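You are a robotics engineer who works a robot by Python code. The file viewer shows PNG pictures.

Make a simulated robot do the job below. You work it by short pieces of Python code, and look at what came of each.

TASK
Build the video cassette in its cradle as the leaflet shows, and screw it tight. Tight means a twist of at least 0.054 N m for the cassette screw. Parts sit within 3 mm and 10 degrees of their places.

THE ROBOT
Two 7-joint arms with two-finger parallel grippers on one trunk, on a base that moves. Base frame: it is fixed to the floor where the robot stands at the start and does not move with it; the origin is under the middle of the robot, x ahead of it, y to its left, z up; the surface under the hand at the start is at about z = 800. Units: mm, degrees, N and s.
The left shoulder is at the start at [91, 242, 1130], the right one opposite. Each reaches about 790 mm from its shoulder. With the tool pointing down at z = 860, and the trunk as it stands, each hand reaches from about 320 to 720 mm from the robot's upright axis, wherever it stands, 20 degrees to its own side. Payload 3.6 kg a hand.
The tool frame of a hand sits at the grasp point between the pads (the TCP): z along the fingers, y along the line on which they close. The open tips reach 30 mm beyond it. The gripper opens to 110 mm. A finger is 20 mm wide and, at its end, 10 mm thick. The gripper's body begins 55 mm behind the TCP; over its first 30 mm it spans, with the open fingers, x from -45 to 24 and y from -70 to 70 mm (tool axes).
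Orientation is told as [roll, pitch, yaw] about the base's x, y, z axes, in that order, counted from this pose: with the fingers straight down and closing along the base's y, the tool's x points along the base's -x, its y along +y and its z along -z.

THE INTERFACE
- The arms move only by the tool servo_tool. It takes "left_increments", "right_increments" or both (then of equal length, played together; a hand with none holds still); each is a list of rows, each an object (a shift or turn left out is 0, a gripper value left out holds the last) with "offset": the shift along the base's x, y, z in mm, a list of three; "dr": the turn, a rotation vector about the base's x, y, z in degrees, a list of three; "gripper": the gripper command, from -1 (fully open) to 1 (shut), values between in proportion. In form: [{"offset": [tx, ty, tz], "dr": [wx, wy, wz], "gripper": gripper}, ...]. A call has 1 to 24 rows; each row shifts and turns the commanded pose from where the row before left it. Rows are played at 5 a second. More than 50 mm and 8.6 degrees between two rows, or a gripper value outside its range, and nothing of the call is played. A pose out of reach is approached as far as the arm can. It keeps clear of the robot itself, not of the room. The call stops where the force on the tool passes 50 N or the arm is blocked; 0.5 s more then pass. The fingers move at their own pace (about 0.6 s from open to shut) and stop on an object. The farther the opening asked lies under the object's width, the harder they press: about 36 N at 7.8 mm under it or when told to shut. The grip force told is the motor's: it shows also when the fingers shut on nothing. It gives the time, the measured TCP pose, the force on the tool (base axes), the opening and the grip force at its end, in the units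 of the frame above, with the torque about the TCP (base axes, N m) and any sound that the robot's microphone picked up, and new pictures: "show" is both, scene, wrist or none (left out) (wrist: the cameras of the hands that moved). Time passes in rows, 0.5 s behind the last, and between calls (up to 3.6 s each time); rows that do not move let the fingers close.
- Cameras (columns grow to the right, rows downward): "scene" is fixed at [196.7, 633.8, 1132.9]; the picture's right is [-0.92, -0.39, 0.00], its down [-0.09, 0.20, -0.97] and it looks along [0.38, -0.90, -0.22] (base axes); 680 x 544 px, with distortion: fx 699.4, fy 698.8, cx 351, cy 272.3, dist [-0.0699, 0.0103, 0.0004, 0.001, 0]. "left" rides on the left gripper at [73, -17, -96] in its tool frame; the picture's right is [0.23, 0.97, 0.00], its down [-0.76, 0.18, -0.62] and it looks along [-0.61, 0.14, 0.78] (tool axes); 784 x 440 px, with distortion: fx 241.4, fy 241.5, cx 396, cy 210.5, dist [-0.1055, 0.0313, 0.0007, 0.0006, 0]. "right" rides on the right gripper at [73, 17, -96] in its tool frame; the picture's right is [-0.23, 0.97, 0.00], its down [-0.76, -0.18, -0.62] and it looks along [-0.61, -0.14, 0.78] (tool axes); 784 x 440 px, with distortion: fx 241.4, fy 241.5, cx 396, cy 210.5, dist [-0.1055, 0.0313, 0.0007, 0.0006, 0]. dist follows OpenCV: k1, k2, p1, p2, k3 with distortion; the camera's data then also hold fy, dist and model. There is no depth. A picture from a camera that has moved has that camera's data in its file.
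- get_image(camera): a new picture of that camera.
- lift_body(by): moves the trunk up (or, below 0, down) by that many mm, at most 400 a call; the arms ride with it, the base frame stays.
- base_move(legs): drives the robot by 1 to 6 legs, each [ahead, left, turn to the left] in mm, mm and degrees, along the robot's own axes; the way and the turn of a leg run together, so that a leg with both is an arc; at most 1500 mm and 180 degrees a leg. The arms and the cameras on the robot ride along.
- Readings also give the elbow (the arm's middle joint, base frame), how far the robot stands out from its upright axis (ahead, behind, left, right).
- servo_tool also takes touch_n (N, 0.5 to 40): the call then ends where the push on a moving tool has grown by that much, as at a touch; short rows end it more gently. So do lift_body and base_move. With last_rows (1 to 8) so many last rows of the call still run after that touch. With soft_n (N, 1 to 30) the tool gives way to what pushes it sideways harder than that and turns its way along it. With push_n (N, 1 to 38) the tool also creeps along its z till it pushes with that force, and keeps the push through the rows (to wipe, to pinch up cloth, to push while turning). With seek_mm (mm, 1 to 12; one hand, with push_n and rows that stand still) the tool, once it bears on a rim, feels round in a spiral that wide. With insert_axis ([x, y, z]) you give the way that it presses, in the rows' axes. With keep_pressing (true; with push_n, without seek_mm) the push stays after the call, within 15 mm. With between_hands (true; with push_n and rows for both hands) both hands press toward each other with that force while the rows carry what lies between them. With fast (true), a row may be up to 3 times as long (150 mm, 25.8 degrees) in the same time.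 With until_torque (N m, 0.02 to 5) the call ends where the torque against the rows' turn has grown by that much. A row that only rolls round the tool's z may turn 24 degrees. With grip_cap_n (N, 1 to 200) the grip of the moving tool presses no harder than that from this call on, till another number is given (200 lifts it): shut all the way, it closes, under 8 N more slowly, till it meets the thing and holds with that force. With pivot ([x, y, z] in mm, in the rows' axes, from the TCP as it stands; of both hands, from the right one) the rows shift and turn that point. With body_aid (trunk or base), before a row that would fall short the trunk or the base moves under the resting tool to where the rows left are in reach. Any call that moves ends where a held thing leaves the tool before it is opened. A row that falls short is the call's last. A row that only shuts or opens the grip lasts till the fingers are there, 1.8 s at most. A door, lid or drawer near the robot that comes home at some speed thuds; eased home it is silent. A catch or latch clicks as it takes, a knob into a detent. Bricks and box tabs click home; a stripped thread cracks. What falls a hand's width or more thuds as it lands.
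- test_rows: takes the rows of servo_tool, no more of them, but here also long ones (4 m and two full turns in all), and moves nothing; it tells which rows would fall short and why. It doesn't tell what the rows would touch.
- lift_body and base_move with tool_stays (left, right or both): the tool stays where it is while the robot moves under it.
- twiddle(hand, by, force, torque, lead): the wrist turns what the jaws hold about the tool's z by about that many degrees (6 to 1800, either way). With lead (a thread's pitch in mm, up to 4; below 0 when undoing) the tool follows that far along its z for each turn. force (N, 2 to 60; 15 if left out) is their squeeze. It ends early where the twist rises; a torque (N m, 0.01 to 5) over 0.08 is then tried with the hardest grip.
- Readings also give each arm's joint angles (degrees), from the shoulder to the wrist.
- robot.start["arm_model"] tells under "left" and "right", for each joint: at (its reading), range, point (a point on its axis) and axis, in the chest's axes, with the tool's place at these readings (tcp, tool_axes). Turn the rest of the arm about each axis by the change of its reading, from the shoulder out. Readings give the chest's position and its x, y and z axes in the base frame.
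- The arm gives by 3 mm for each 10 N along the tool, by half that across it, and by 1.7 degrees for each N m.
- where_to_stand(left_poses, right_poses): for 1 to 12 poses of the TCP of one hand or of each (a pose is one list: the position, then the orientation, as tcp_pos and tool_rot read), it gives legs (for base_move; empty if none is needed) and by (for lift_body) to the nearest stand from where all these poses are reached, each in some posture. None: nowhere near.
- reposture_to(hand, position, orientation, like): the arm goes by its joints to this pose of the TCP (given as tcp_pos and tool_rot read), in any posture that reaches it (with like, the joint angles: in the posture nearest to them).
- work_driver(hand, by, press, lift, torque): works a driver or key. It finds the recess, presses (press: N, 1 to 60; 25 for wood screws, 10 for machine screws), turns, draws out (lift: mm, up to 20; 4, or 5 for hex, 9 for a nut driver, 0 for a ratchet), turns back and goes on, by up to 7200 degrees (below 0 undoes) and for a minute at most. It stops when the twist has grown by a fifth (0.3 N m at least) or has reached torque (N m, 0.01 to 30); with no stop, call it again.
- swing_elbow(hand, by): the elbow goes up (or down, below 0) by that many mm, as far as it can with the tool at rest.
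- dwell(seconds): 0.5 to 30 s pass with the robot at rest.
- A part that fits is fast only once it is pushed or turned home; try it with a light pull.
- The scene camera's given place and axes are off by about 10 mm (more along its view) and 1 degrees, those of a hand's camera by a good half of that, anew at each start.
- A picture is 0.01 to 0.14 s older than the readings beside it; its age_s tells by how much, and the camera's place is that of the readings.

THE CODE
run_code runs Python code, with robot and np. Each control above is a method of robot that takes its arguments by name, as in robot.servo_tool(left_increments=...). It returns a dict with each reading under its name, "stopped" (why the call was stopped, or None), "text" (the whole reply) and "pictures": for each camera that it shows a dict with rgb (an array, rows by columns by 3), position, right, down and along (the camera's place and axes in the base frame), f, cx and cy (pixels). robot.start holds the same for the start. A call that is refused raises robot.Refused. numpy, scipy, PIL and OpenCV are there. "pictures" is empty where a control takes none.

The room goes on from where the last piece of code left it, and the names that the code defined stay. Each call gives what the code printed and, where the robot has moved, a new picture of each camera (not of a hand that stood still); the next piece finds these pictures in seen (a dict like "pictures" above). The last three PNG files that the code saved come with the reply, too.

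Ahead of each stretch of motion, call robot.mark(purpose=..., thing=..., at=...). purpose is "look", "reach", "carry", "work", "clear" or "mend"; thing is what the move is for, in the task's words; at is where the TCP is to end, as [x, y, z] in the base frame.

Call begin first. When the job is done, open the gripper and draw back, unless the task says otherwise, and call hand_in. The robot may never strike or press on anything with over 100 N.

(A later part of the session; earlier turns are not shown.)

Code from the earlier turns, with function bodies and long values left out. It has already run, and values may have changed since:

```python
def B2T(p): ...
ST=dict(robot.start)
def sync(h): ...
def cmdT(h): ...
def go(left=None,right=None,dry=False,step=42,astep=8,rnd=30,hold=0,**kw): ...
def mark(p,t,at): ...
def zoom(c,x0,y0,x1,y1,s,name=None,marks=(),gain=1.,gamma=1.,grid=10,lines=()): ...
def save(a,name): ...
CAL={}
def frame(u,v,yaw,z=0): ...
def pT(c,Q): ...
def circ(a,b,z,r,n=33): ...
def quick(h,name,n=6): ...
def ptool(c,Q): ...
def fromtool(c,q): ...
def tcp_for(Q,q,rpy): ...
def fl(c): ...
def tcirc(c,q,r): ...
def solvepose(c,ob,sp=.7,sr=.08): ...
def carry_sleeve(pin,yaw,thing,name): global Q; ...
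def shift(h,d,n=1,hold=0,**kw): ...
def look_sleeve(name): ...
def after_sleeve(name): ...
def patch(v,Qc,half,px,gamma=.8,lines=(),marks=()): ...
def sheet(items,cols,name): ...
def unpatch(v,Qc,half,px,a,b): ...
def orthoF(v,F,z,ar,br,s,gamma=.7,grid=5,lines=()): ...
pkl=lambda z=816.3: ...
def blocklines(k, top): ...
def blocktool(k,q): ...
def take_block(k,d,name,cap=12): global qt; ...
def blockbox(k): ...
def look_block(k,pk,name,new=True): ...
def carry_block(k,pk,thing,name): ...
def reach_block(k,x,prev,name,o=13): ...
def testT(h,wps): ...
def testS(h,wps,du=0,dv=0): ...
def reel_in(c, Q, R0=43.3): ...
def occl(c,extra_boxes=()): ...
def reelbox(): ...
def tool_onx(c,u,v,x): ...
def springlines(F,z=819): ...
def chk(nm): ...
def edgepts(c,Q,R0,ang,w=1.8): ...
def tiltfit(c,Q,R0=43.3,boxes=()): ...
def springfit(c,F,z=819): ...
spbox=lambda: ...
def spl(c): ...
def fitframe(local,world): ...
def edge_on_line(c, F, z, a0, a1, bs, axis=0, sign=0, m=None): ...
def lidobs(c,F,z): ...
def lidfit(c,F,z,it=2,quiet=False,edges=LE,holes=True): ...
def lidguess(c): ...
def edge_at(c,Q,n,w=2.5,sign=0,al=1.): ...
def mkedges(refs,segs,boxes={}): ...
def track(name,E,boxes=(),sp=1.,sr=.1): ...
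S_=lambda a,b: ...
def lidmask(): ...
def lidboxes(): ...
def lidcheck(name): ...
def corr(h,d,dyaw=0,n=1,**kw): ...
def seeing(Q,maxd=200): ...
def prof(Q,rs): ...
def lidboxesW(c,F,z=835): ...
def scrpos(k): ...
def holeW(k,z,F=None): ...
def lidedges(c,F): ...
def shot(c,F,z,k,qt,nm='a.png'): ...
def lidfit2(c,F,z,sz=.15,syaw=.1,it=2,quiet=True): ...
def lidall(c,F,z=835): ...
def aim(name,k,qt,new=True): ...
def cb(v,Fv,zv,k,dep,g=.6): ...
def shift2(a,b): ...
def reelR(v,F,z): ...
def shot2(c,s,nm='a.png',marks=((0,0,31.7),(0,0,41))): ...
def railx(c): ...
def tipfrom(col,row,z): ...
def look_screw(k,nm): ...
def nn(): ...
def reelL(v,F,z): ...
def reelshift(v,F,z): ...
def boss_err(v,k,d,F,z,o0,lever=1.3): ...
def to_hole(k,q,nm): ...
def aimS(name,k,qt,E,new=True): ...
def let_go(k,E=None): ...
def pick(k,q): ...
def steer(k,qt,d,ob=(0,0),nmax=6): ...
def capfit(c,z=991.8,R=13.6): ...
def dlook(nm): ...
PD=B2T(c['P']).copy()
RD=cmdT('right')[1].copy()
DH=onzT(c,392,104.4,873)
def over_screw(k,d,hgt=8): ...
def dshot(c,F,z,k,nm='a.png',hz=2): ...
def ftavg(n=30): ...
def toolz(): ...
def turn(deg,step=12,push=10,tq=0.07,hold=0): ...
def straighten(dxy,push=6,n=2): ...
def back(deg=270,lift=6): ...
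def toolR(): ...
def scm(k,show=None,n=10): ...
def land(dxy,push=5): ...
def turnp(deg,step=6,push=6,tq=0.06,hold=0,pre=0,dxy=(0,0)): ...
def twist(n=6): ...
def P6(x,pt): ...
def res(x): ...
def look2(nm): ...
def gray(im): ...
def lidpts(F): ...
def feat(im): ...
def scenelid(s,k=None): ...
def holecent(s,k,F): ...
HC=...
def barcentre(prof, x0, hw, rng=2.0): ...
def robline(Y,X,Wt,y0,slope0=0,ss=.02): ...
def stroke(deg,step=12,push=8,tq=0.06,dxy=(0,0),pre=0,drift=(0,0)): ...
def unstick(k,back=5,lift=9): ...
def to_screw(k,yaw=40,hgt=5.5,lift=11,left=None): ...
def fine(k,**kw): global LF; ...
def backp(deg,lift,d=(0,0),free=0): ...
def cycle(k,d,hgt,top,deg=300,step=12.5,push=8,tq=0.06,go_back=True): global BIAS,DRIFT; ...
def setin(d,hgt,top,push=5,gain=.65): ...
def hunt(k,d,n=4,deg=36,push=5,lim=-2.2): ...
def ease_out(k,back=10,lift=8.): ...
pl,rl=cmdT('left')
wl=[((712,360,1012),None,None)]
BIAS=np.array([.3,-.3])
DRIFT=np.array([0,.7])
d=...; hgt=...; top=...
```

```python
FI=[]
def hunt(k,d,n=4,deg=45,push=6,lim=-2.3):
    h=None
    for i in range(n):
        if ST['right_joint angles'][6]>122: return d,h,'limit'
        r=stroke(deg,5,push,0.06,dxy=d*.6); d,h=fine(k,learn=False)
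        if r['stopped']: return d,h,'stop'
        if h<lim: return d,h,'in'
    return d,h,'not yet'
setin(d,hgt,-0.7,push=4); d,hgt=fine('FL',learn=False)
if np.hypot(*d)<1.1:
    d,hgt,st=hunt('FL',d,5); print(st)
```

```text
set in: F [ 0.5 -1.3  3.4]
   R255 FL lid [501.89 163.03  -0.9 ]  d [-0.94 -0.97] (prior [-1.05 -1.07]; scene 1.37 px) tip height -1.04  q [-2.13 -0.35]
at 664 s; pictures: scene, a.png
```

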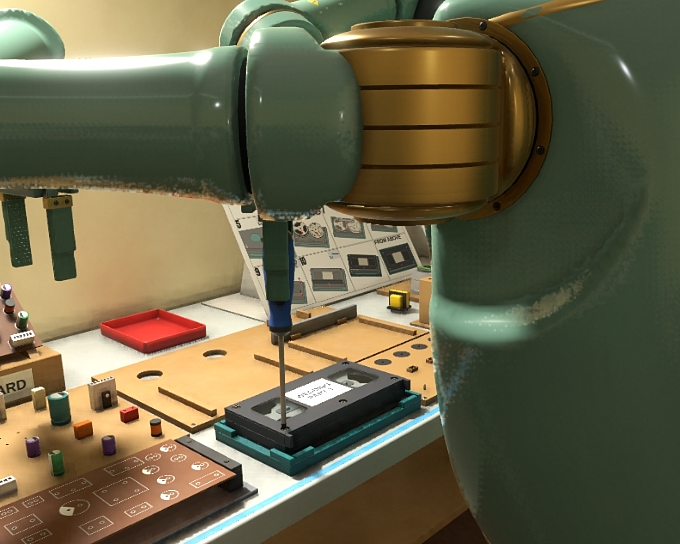

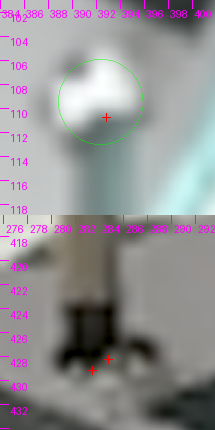

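```python
d,hgt,st=hunt('FL',d*1.3,5); print(st)
```

```text
J7 -141.6 -> -97.5 dt 2.2 pose [ 462.4  249.1 1001.4] [ 0.7  0.1 -4.5] F [-0.4 -0.   5.9] T [-0.01, 0.09, 0.02] open 25.1
   R256 FL lid [501.89 163.05  -0.91]  d [-0.3  -1.64] (prior [-0.52 -1.67]; scene 1.40 px) tip height -1.58  q [-2.06 -0.4 ]
J7 -97.5 -> -52.1 dt 2.2 pose [ 462.6  248.8 1001.4] [  0.8   0.7 -49.4] F [-0.3  0.3  3.2] T [0.06, 0.0, -0.02] open 25.1
   R257 FL lid [501.89 163.04  -0.91]  d [-1.29 -0.75] (prior [-1.48 -1.24]; scene 1.28 px) tip height -1.61  q [-2.53 -0.81]
J7 -52.1 -> -7.4 dt 2.2 pose [ 465.6  248.9 1002.9] [  0.    1.1 -94.4] F [-0.1 -0.6  6.7] T [-0.03, -0.06, 0.03] open 25.1
   R258 FL lid [501.89 163.05  -0.9 ]  d [-0.21 -1.04] (prior [-0.14 -0.75]; scene 0.95 px) tip height -1.45  q [-1.98 -0.3 ]
J7 -7.4 -> 37.2 dt 2.2 pose [ 465.4  248.7 1002.9] [  -0.7    0.2 -139.6] F [0.2 0.1 6.4] T [-0.04, -0.02, 0.0] open 25.1
   R259 FL lid [501.89 163.05  -0.91]  d [ 0.63 -0.59] (prior [ 0.6  -0.61]; scene -0.00 px) tip height -1.30  q [-2.31 -0.35]
J7 37.2 -> 83.2 dt 2.3 pose [464.9 247.1 999.7] [ -0.8   0.3 175.4] F [ 0.6  0.1 -1.7] T [0.03, -0.04, 0.0] open 25.1
   R260 FL lid [502.02 162.81  -0.94]  d [ 0.3  -0.08] (prior [ 0.   -0.13]; scene -0.18 px) tip height -3.92  q [-2.57 -0.27]
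in
at 675 s; pictures: scene, right, a.png
```

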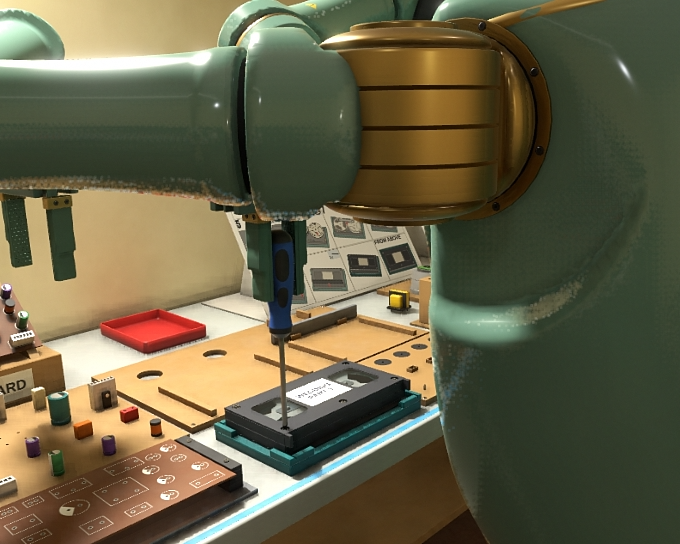

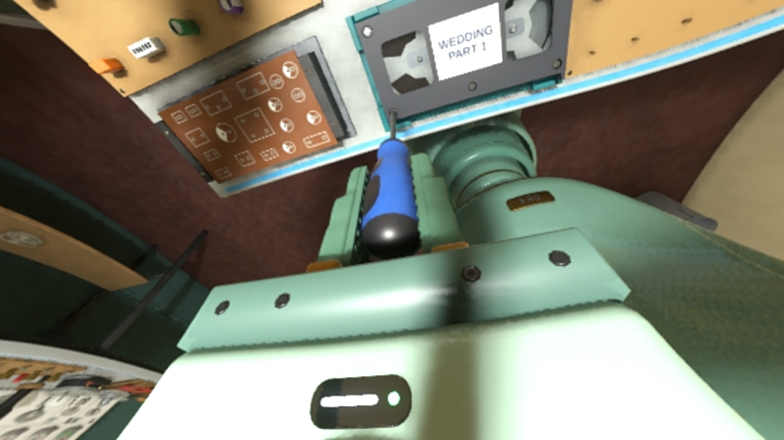

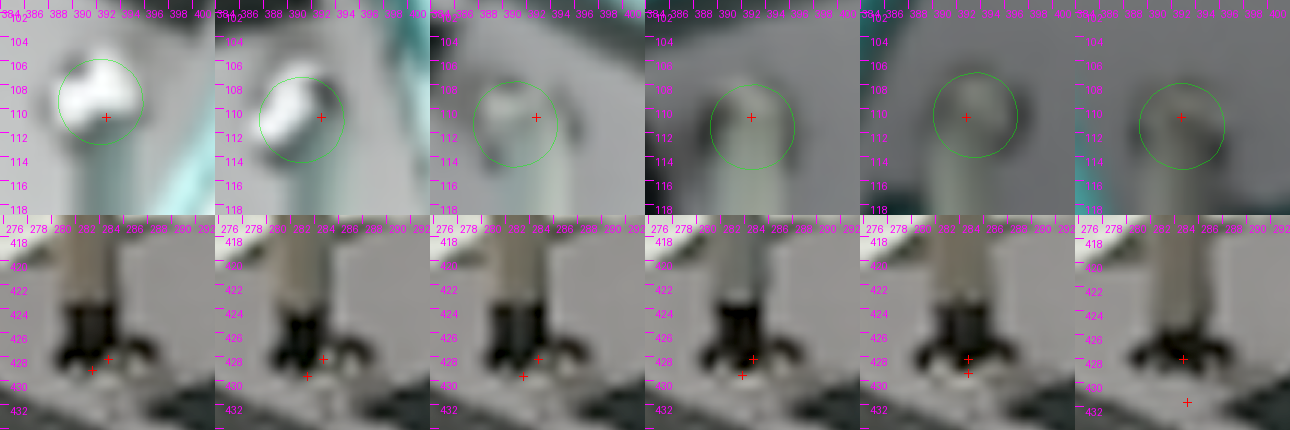

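```python
r=stroke(72,4,12,0.06,pre=3); d,hgt=fine('FL',learn=False)
```

```text
>> stopped in row 12 (right hand): the torque grew by the amount asked; the commanded pose is now the measured one
J7 83.2 -> 114.1 dt 4.5 pose [ 464.9  245.2 1000.4] [ -0.8  -0.6 144.4] F [-1.2  0.5  1.7] T [-0.03, -0.03, 0.01] open 25.1
   R261 FL lid [502.02 162.83  -0.95]  d [ 0.14 -0.36] (prior [-0.2  -0.48]; scene 0.05 px) tip height -4.04  q [-2.48 -0.05]
at 680 s; pictures: scene, right, a.png
```

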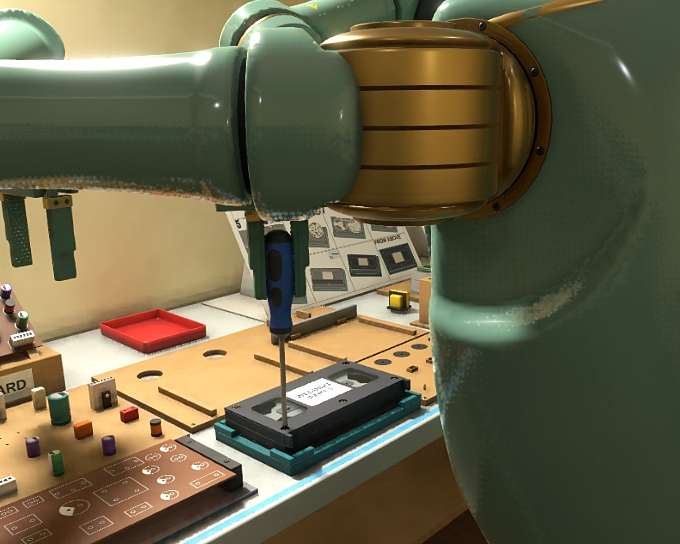

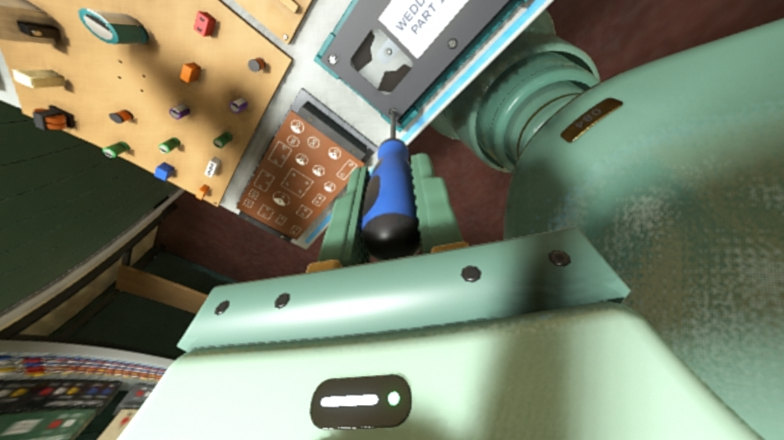

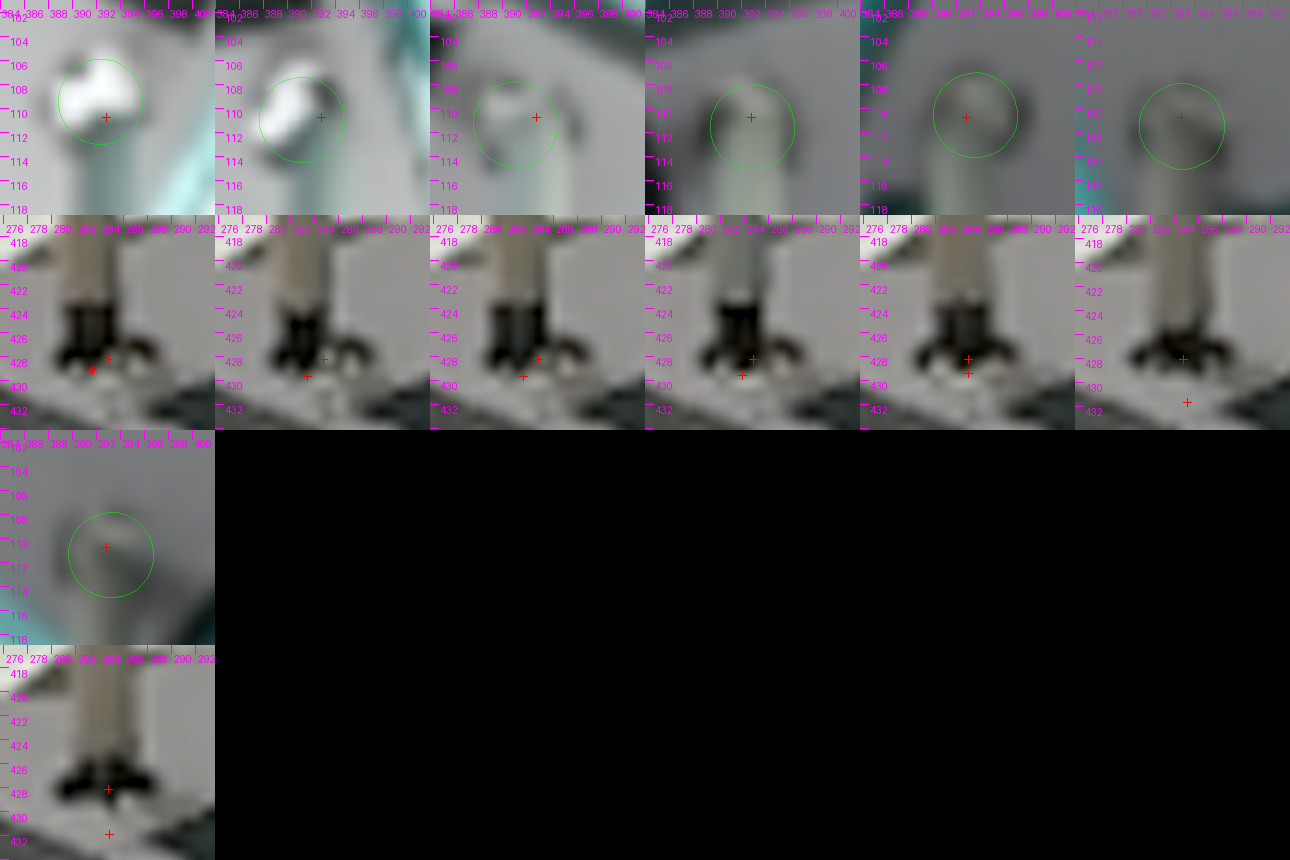

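```python
r=stroke(15,2.5,12,0.08,pre=2); r2=twist(2)
```

```text
J7 114.1 -> 129.9 dt 2.8 pose [463.5 243.  999.6] [ -1.1  -0.9 129.4] F [-0.3 -0.5 11.3] T [0.01, -0.01, 0.08] open 25.1
twist [0.07 0.07] mean [-0.065  0.03   0.07 ] F [-0.16, -0.52, 11.65] t 683.6
at 684 s; pictures: scene, right
```

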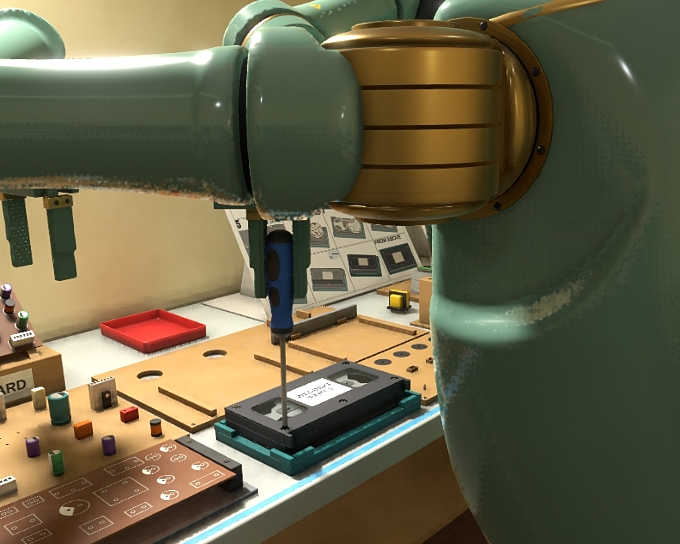

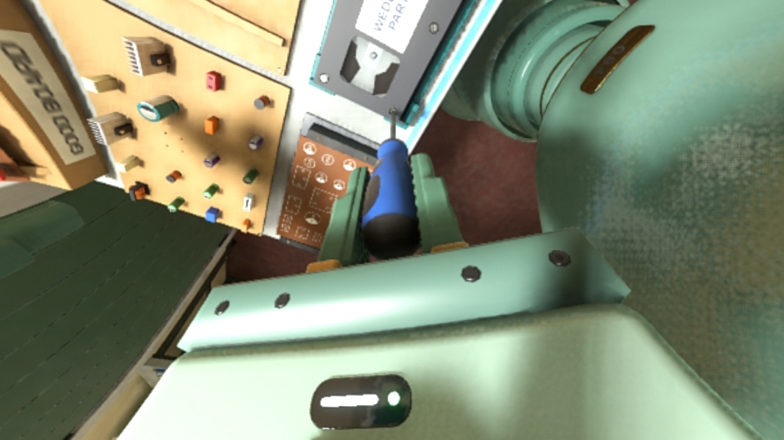

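```python
mark('clear','cassette screw',(464,244,1004))
ease_out('FL',9,8.5)
```

```text
out: J7 120.0 F [-0.1  0.6 -1. ] T [0.0, 0.0, 0.03]
lid [502.03 162.84  -0.96]
at 685 s; pictures: scene, right, b.png
```

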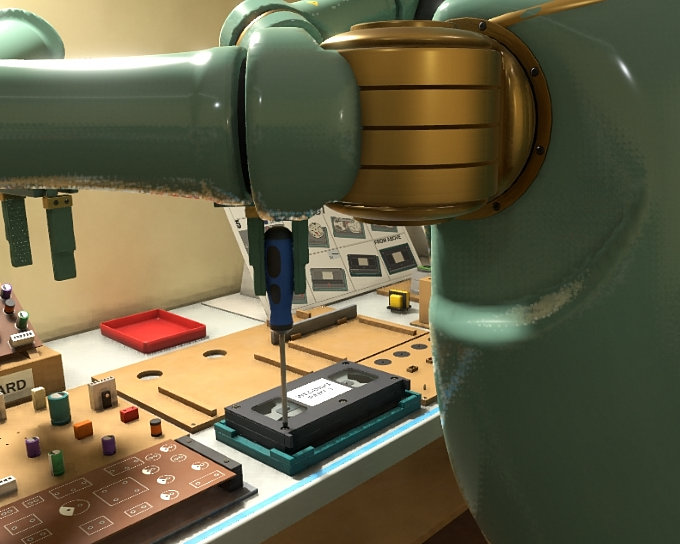

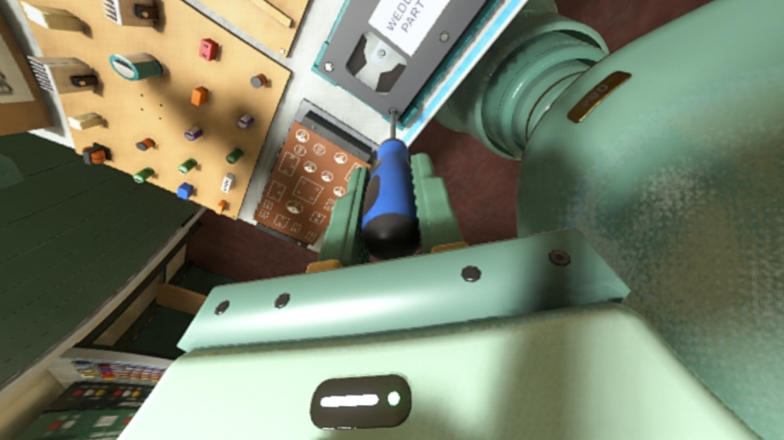

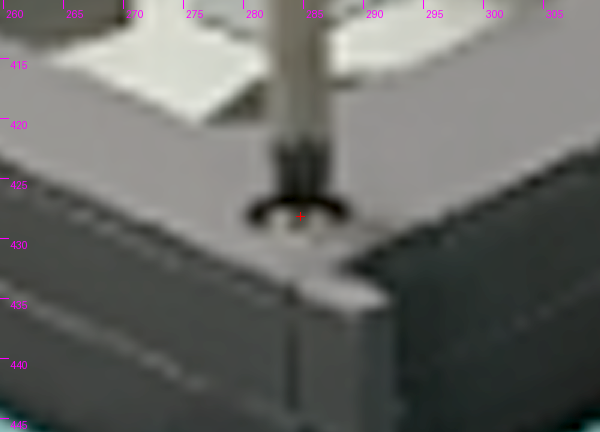

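```python
LF=frame(502.03,162.84,-.96); qd=np.array([-2.3,-.3,169.06])
FI=[]; to_screw('BL',yaw=32,hgt=6,lift=10); d,hgt=fine('BL')
```

```text
>> right joints allow a turn about the tool's z of: [260.0, -80.0]
  >> right joints allow a turn about the tool's z of: [320.0, -20.0]
right meas [ 540.1  246.6 1011. ] [-0.3  0.5 32.2] cmd [ 539.   245.7 1010. ] [ 0.  0. 32.] F [0.4 0.1 0.1] open 25.1 grip 36.3 q [126.6, -12.9, -102.7, 81.6, -89.5, 92.3, -151.2]
   R262 BL lid [502.02 162.85  -0.92]  d [0.92 1.26] (prior [0.18 0.72]; scene -1.57 px) tip height 7.01  q [-1.39 -0.36]
at 692 s; pictures: scene, right, a.png
```

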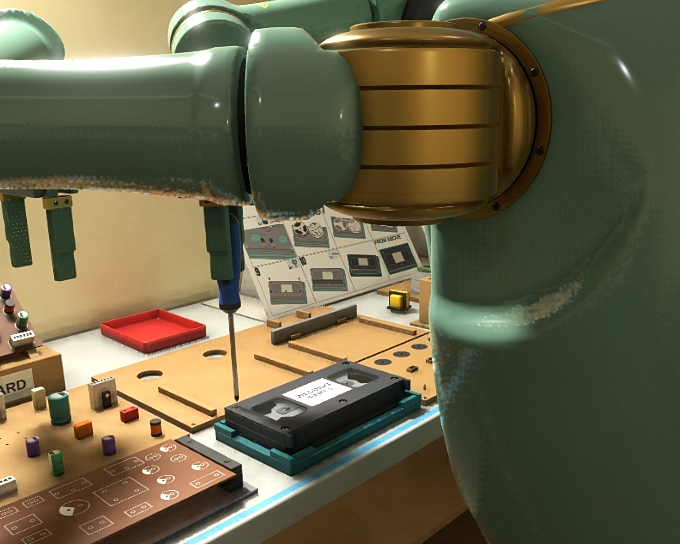

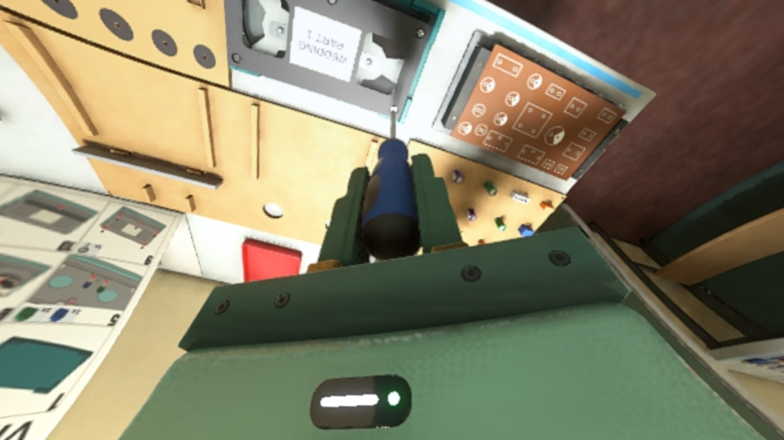

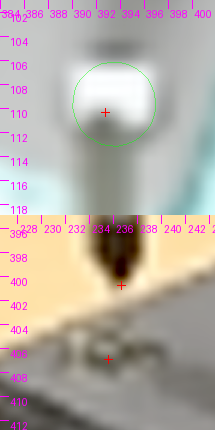

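```python
HC['BL']=np.array([-.5,.37]); mark('work','cassette screw',(541,247,1003))
FI=[]; top=2.0; BIAS=np.array([.3,-.4]); DRIFT=np.array([0,.7])
for i in range(3):
    d,hgt,top,st=cycle('BL',d,hgt,top,deg=306,step=12.75); print('==',st,round(top,2),BIAS.round(2),DRIFT.round(2))
    if st!='ok': break
```

```text
set in: F [0.1 0.4 5.2]
   R263 BL lid [502.01 162.87  -0.91]  d [ 1.14 -0.32] (prior [ 1.15 -0.31]; scene -0.45 px) tip height 2.36  q [-1.86 -0.31]
J7 -150.8 -> 154.7 dt 5.3 pose [ 541.5  246.2 1005.4] [ 0.5  0.3 86.2] F [0.3 0.2 6.9] T [-0.12, 0.07, 0.02] open 25.1
   R264 BL lid [502.   162.88  -0.89]  d [0.6  1.07] (prior [0.57 0.91]; scene -1.17 px) tip height 0.89  q [-1.69 -0.29]
back: J7 -151.9 [ 540.8  247.4 1007.3] [-0.2  0.7 32.2] F [ 1.1  0.7 -0.2]
   R265 BL lid [502.   162.86  -0.9 ]  d [-0.18  0.71] (prior [-0.17  0.72]; scene -0.41 px) tip height 4.15  q [-1.86 -0.31]
== ok 1.8 [ 0.24 -0.15] [0.15 0.97]
set in: F [-0.4 -0.3  4.8]
   R266 BL lid [502.   162.87  -0.9 ]  d [ 0.17 -0.28] (prior [ 0.2  -0.26]; scene 0.11 px) tip height 1.78  q [-1.89 -0.31]
J7 -150.8 -> 154.1 dt 5.2 pose [ 541.   246.6 1004.5] [ 0.3  0.6 86.6] F [0.5 0.1 5.7] T [-0.16, 0.04, 0.01] open 25.1
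   R267 BL lid [501.98 162.93  -0.88]  d [-0.01  0.61] (prior [-0.04  0.45]; scene -0.46 px) tip height 0.37  q [-1.7  -0.29]
back: J7 -150.2 [ 541.   246.3 1008.8] [-0.1 -0.1 32.1] F [-0.1 -0.7 -1.3]
   R268 BL lid [501.98 162.92  -0.89]  d [-1.7  -0.15] (prior [-1.59 -0.07]; scene 1.16 px) tip height 4.34  q [-1.99 -0.3 ]
== ok 1.22 [-0.36 -0.21] [0.15 1.12]
set in: F [-0.3  0.2  3.6]
   R269 BL lid [501.97 162.93  -0.88]  d [ 0.05 -0.22] (prior [-0.03 -0.27]; scene 0.12 px) tip height 0.94  q [-1.83 -0.32]
J7 -149.7 -> 156.3 dt 5.4 pose [ 540.1  245.2 1003.8] [-0.4  0.1 86.3] F [-0.2 -0.2  6.1] T [-0.13, 0.05, 0.04] open 25.1
   R270 BL lid [501.98 162.97  -0.86]  d [0.05 0.55] (prior [0.02 0.39]; scene -0.46 px) tip height -0.41  q [-1.75 -0.29]
back: J7 -149.4 [ 538.   246.7 1007.5] [-0.1 -0.3 32.1] F [ 0.3 -1.2 -1.2]
   R271 BL lid [501.98 162.96  -0.87]  d [-0.   -0.19] (prior [-0.15 -0.3 ]; scene 0.13 px) tip height 3.45  q [-1.74 -0.32]
== ok 0.38 [-0.36 -0.27] [0.16 1.26]
at 724 s; pictures: scene, right, a.png
```

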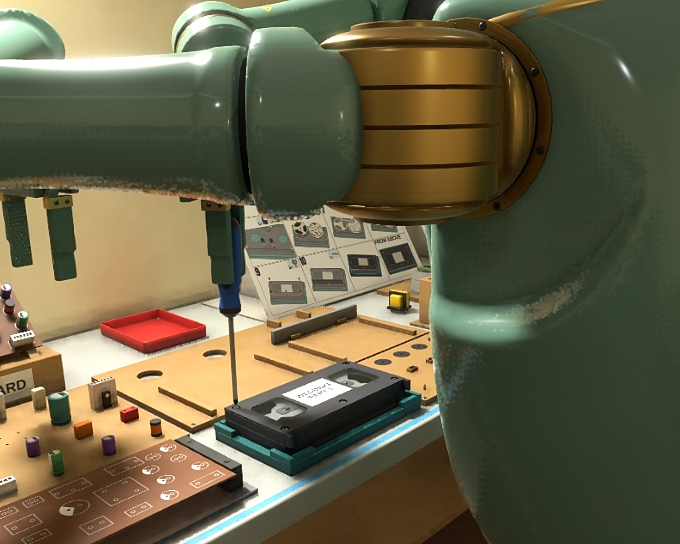

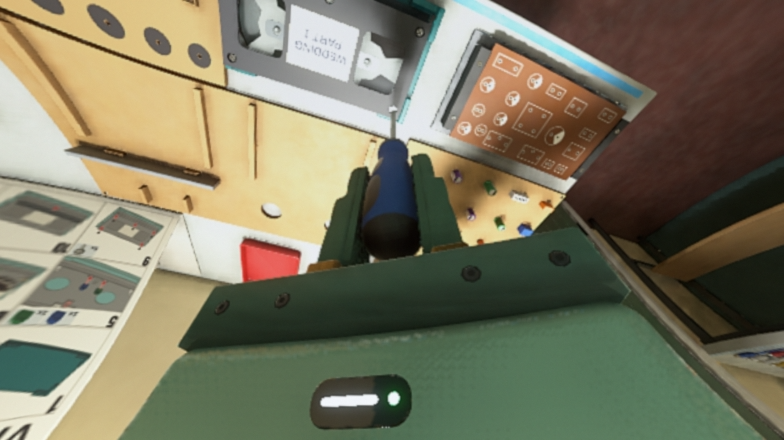

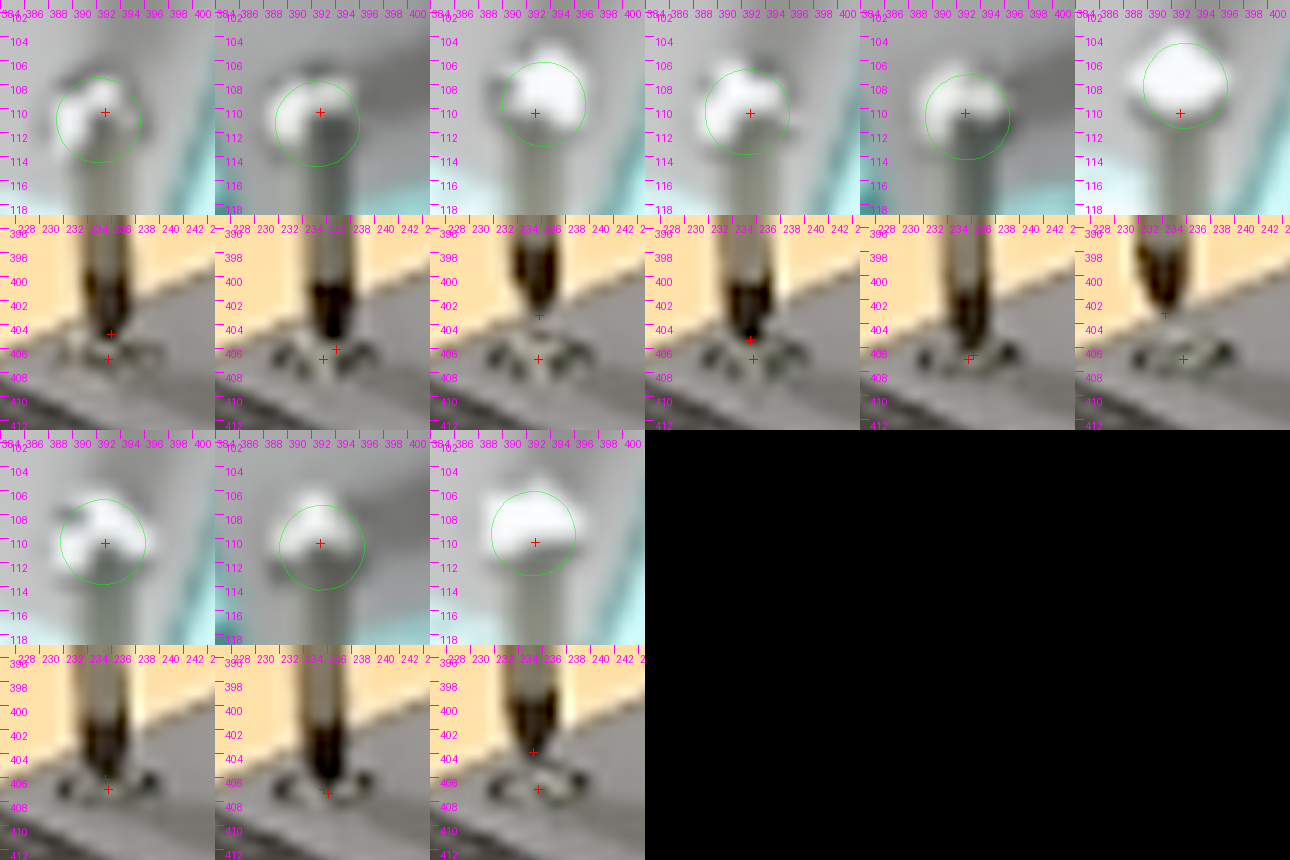

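```python
FI=[]
for i in range(2):
    d,hgt,top,st=cycle('BL',d,hgt,top,deg=306,step=12.75); print('==',st,round(top,2),BIAS.round(2),DRIFT.round(2))
    if st!='ok': break
```

```text
set in: F [-0.1 -0.3  3.2]
   R272 BL lid [501.98 162.97  -0.86]  d [ 0.09 -0.91] (prior [ 0.09 -0.91]; scene 0.62 px) tip height 0.25  q [-1.83 -0.31]
J7 -148.8 -> 156.9 dt 5.4 pose [ 537.3  245.8 1003.7] [-0.6 -0.2 86.2] F [-1.1  0.1  6.5] T [-0.07, 0.06, -0.04] open 25.1
   R273 BL lid [501.98 162.98  -0.85]  d [0.35 0.4 ] (prior [0.3  0.17]; scene -0.53 px) tip height -1.00  q [-1.6  -0.28]
back: J7 -149.2 [ 537.3  247.2 1006.7] [-0.1 -0.4 32.1] F [ 1.2  0.5 -0.3]
   R274 BL lid [501.99 162.97  -0.87]  d [0.83 0.22] (prior [0.83 0.22]; scene -0.67 px) tip height 3.24  q [-1.83 -0.31]
== ok -0.32 [-0.07 -0.19] [0.25 1.36]
set in: F [ 0.7 -1.   5.8]
   R275 BL lid [501.98 162.98  -0.85]  d [-0.17  0.29] (prior [-0.16  0.29]; scene -0.11 px) tip height -0.17  q [-1.84 -0.31]
J7 -149.2 -> 155.5 dt 6.5 pose [ 538.4  248.1 1003.2] [-0.4  0.4 86.5] F [ 0.2 -0.2  6.6] T [-0.13, 0.02, 0.02] open 25.1
   R276 BL lid [501.99 163.08  -0.86]  d [ 0.41 -0.62] (prior [ 0.38 -0.77]; scene 0.19 px) tip height -1.60  q [-1.68 -0.29]
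back: J7 -150.2 [ 537.4  248.1 1006.1] [ 0.  -0.2 32.5] F [ 0.1 -0.4 -0.7]
   R277 BL lid [501.99 163.06  -0.85]  d [ 0.29 -1.17] (prior [ 0.43 -1.07]; scene 0.70 px) tip height 3.06  q [-2.  -0.3]
== ok -0.73 [ 0.03 -0.6 ] [0.35 1.2 ]
at 746 s; pictures: scene, a.png
```

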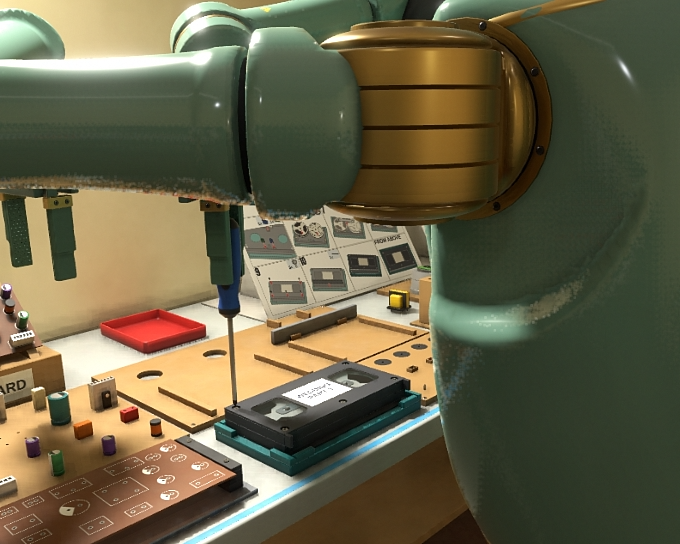

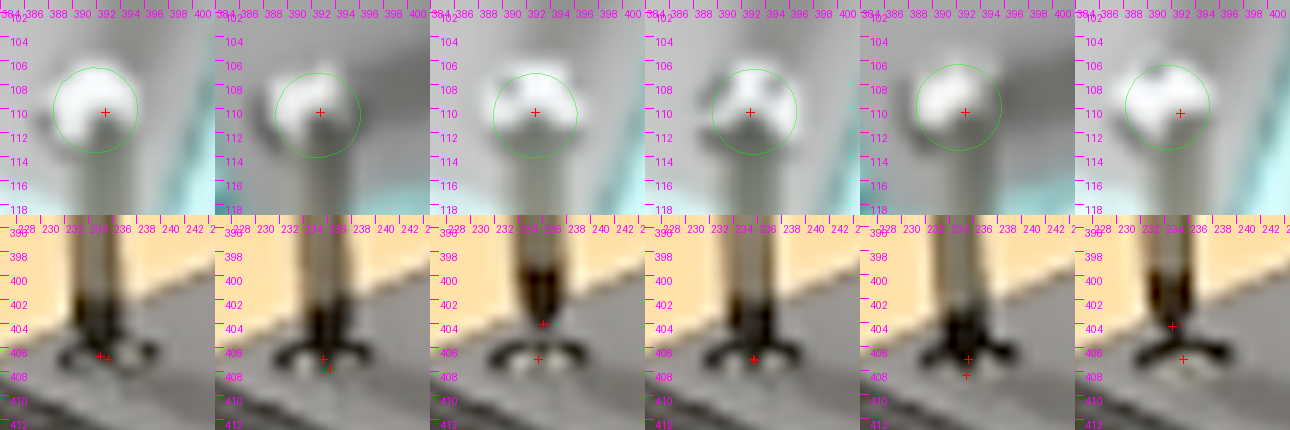

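```python
FI=[]
setin(d,hgt,-0.7,push=4,gain=.9); d,hgt=fine('BL',learn=False)
if np.hypot(*d)<1.4:
    d,hgt,st=hunt('BL',d,5,lim=-2.6); print(st)
```

```text
set in: F [0.  0.9 4. ]
   R278 BL lid [501.99 163.08  -0.83]  d [-0.07 -0.86] (prior [-0.1  -0.88]; scene 0.67 px) tip height -0.86  q [-1.88 -0.31]
J7 -149.7 -> -105.3 dt 3.5 pose [ 537.4  250.2 1001.3] [ -0.6  -0.5 -12.8] F [-0.3 -0.9  6.5] T [-0.13, 0.05, 0.02] open 25.1
   R279 BL lid [502.  163.1  -0.9]  d [ 0.18 -0.42] (prior [ 0.   -0.45]; scene 0.17 px) tip height -1.45  q [-1.75 -0.38]
J7 -105.3 -> -60.3 dt 2.7 pose [ 540.2  248.6 1002.7] [  0.   -0.1 -57.6] F [-0.6  0.9  4. ] T [0.14, 0.03, 0.0] open 25.1
   R280 BL lid [502.01 163.09  -0.91]  d [-1.13  0.27] (prior [-1.13  0.14]; scene 0.46 px) tip height -1.43  q [-2.03 -0.38]
J7 -60.3 -> -15.8 dt 2.3 pose [ 540.9  250.8 1000.7] [   0.2   -0.5 -102.5] F [0.2 0.2 0.6] T [0.01, -0.01, 0.0] open 25.1
   R281 BL lid [501.94 162.86  -0.93]  d [-0.17  0.39] (prior [-0.19  0.34]; scene -0.19 px) tip height -3.04  q [-1.97 -0.32]
in
at 756 s; pictures: scene, right, a.png
```

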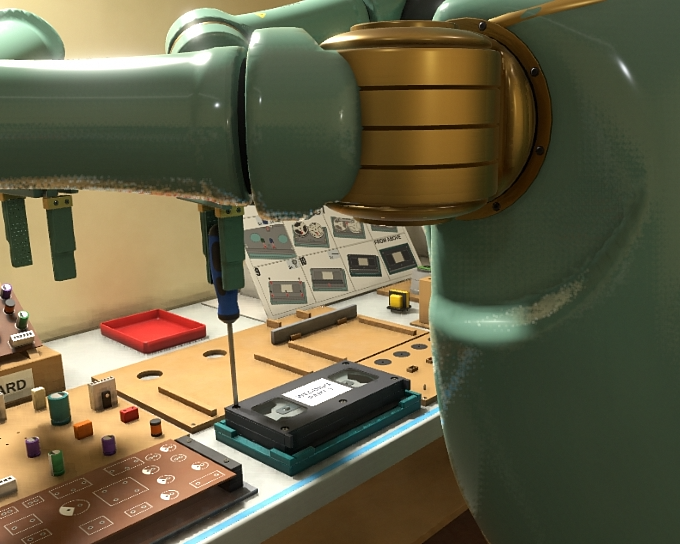

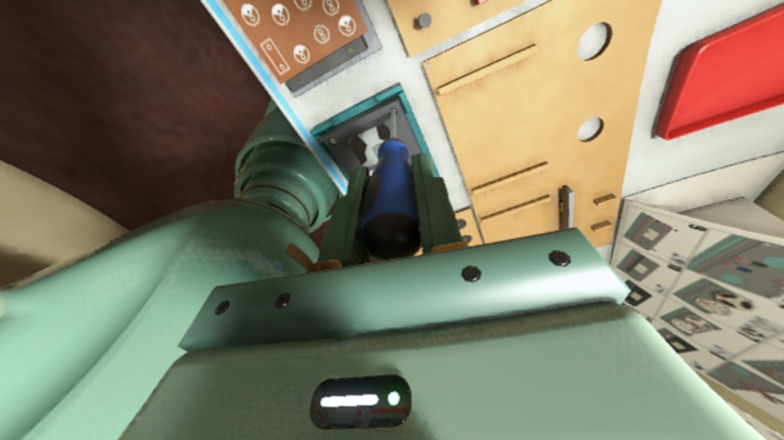

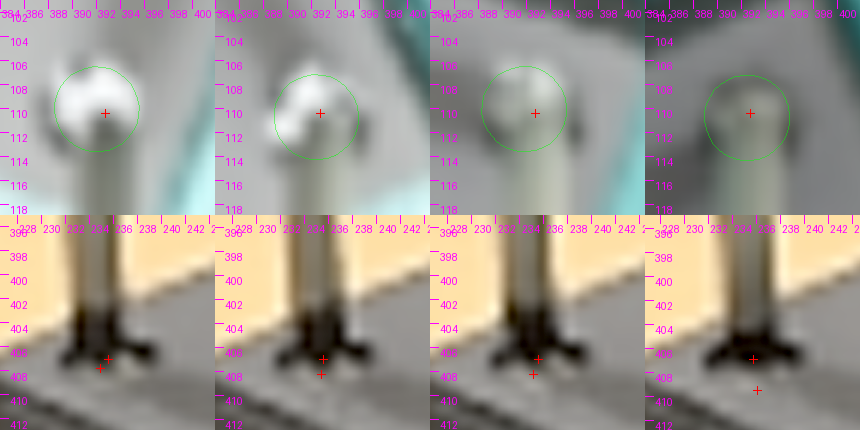

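```python
r=stroke(84,4,12,0.06,pre=3); d,hgt=fine('BL',learn=False)
```

```text
>> stopped in row 11 (right hand): the torque grew by the amount asked; the commanded pose is now the measured one
J7 -15.8 -> 10.8 dt 3.7 pose [ 541.7  249.5 1000. ] [ 4.000e-01  1.000e-01 -1.288e+02] F [-0.4 -0.3  2.3] T [0.0, 0.04, 0.01] open 25.1
   R282 BL lid [501.94 162.88  -0.9 ]  d [-0.38  0.36] (prior [-0.22  0.55]; scene -0.01 px) tip height -3.43  q [-1.67 -0.31]
at 759 s; pictures: scene, right, a.png
```

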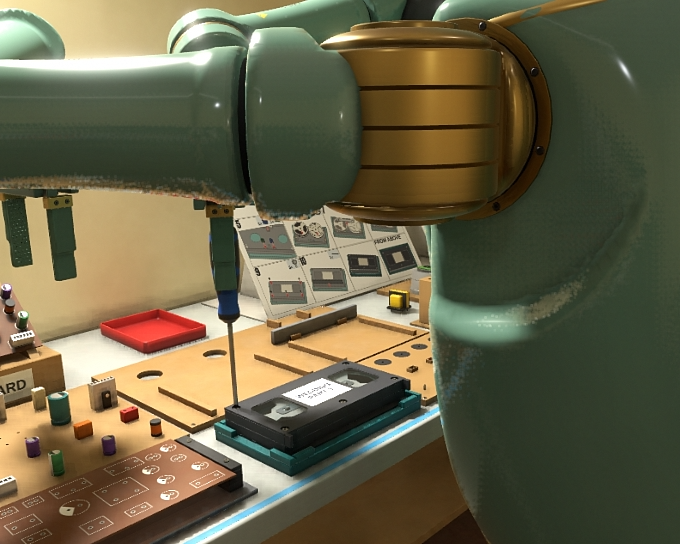

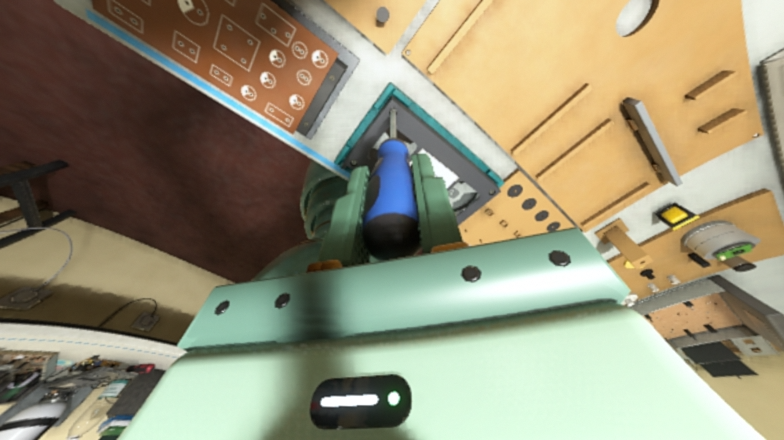

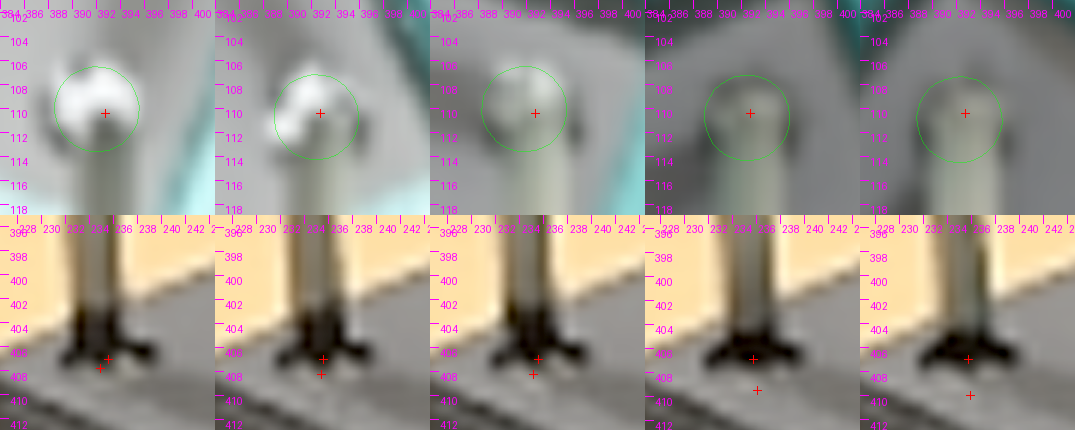

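```python
r=stroke(16,2.67,12,0.09,pre=2); r2=twist(2)
```

```text
J7 10.8 -> 26.5 dt 2.8 pose [ 541.5  248.1 1000.5] [ 2.000e-01  1.000e-01 -1.443e+02] F [ 0.6 -0.1 11. ] T [-0.07, 0.06, 0.09] open 25.1
twist [0.06 0.07] mean [-0.05   0.085  0.065] F [-0.16, -0.37, 11.32] t 763.2
at 763 s; pictures: scene, right
```

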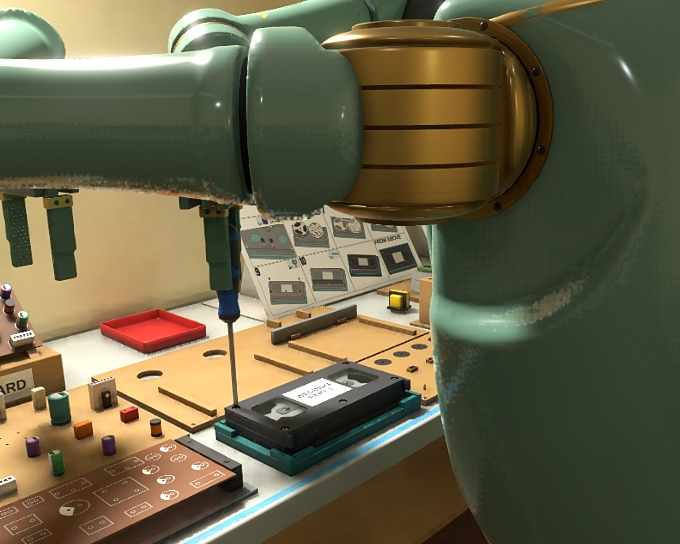

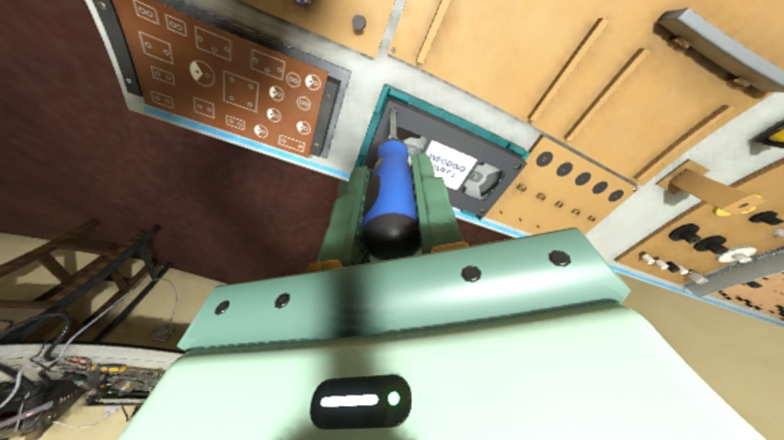

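```python
mark('clear','cassette screw',(541,248,1004))
ease_out('BL',9,8.5)
print(DH,PD,RD)
```

```text
out: J7 18.1 F [-1.  -0.3 -0.8] T [-0.04, 0.05, 0.01]
lid [501.95 162.86  -0.93]
[ 615.65854908 -207.76087098  873.        ] [ 615.94132986 -207.91922207  971.09721831] [  0.10917557  -0.14106345 -82.14134929]
at 765 s; pictures: scene, right, b.png
```

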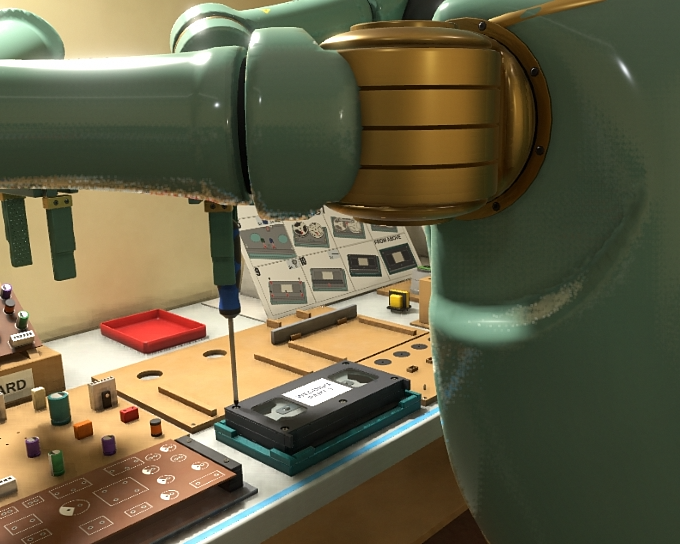

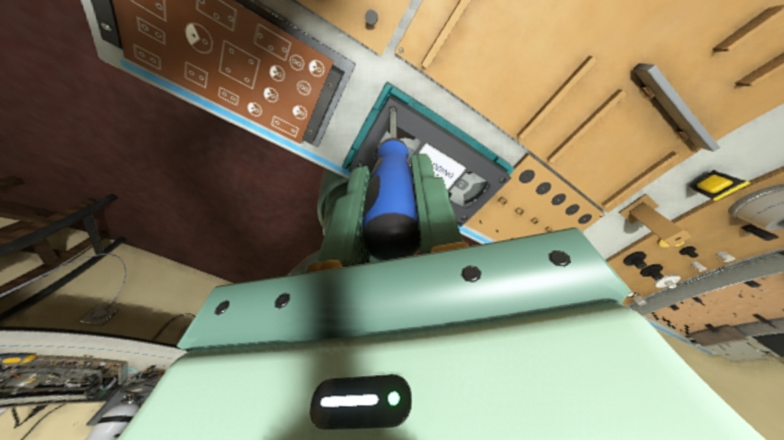

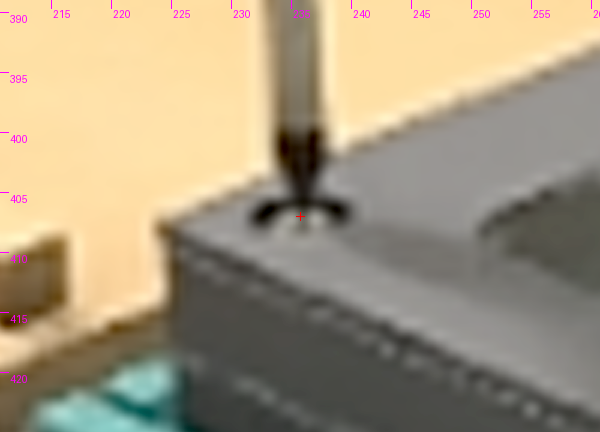

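```python
LF=frame(501.95,162.86,-.93); qd=np.array([-1.8,-.3,169.06]); rpy=(0,.65,-82)
P=tcp_for(DH+[0,0,9],qd,rpy); print(P); sync('right'); p,r0=cmdT('right')
mark('carry','screwdriver',P)
wp=[((p[0],p[1],p[2]+14),None,None),((560,120,1050),(0,.3,-115),None),((P[0]-4,P[1]+40,P[2]+10),rpy,None),((P[0],P[1],P[2]+8),rpy,None),(P,rpy,None)]
go(right=wp,dry=True,rnd=12)
go(right=wp,rnd=12)
quick('right','R283',n=12); c=CAL['R283']
save(zoom(c,362,80,422,140,14,None,gamma=.9,grid=5,marks=ptool(c,[qd]),lines=[(pT(c,circ(*DH,3.5)),(0,255,0,150))]),'a.png'); print(fromtool(c,qd))
```

```text
[ 615.97205186 -207.83597024 1051.06954095]
13 rows every row is in reach
  >> right joints allow a turn about the tool's z of: [260.0, -80.0]
right meas [ 617.2 -203.7 1050.1] [  0.2   0.4 -81.6] cmd [ 616.  -207.8 1051.1] [  0.    0.6 -82. ] F [-0.   0.7 -1.2] open 25.1 grip 36.2 q [142.8, 57.6, -123.0, 107.2, -102.0, 105.0, -88.6]
[ 617.5613301  -204.9031646   881.25451844]
at 768 s; pictures: scene, right, a.png
```

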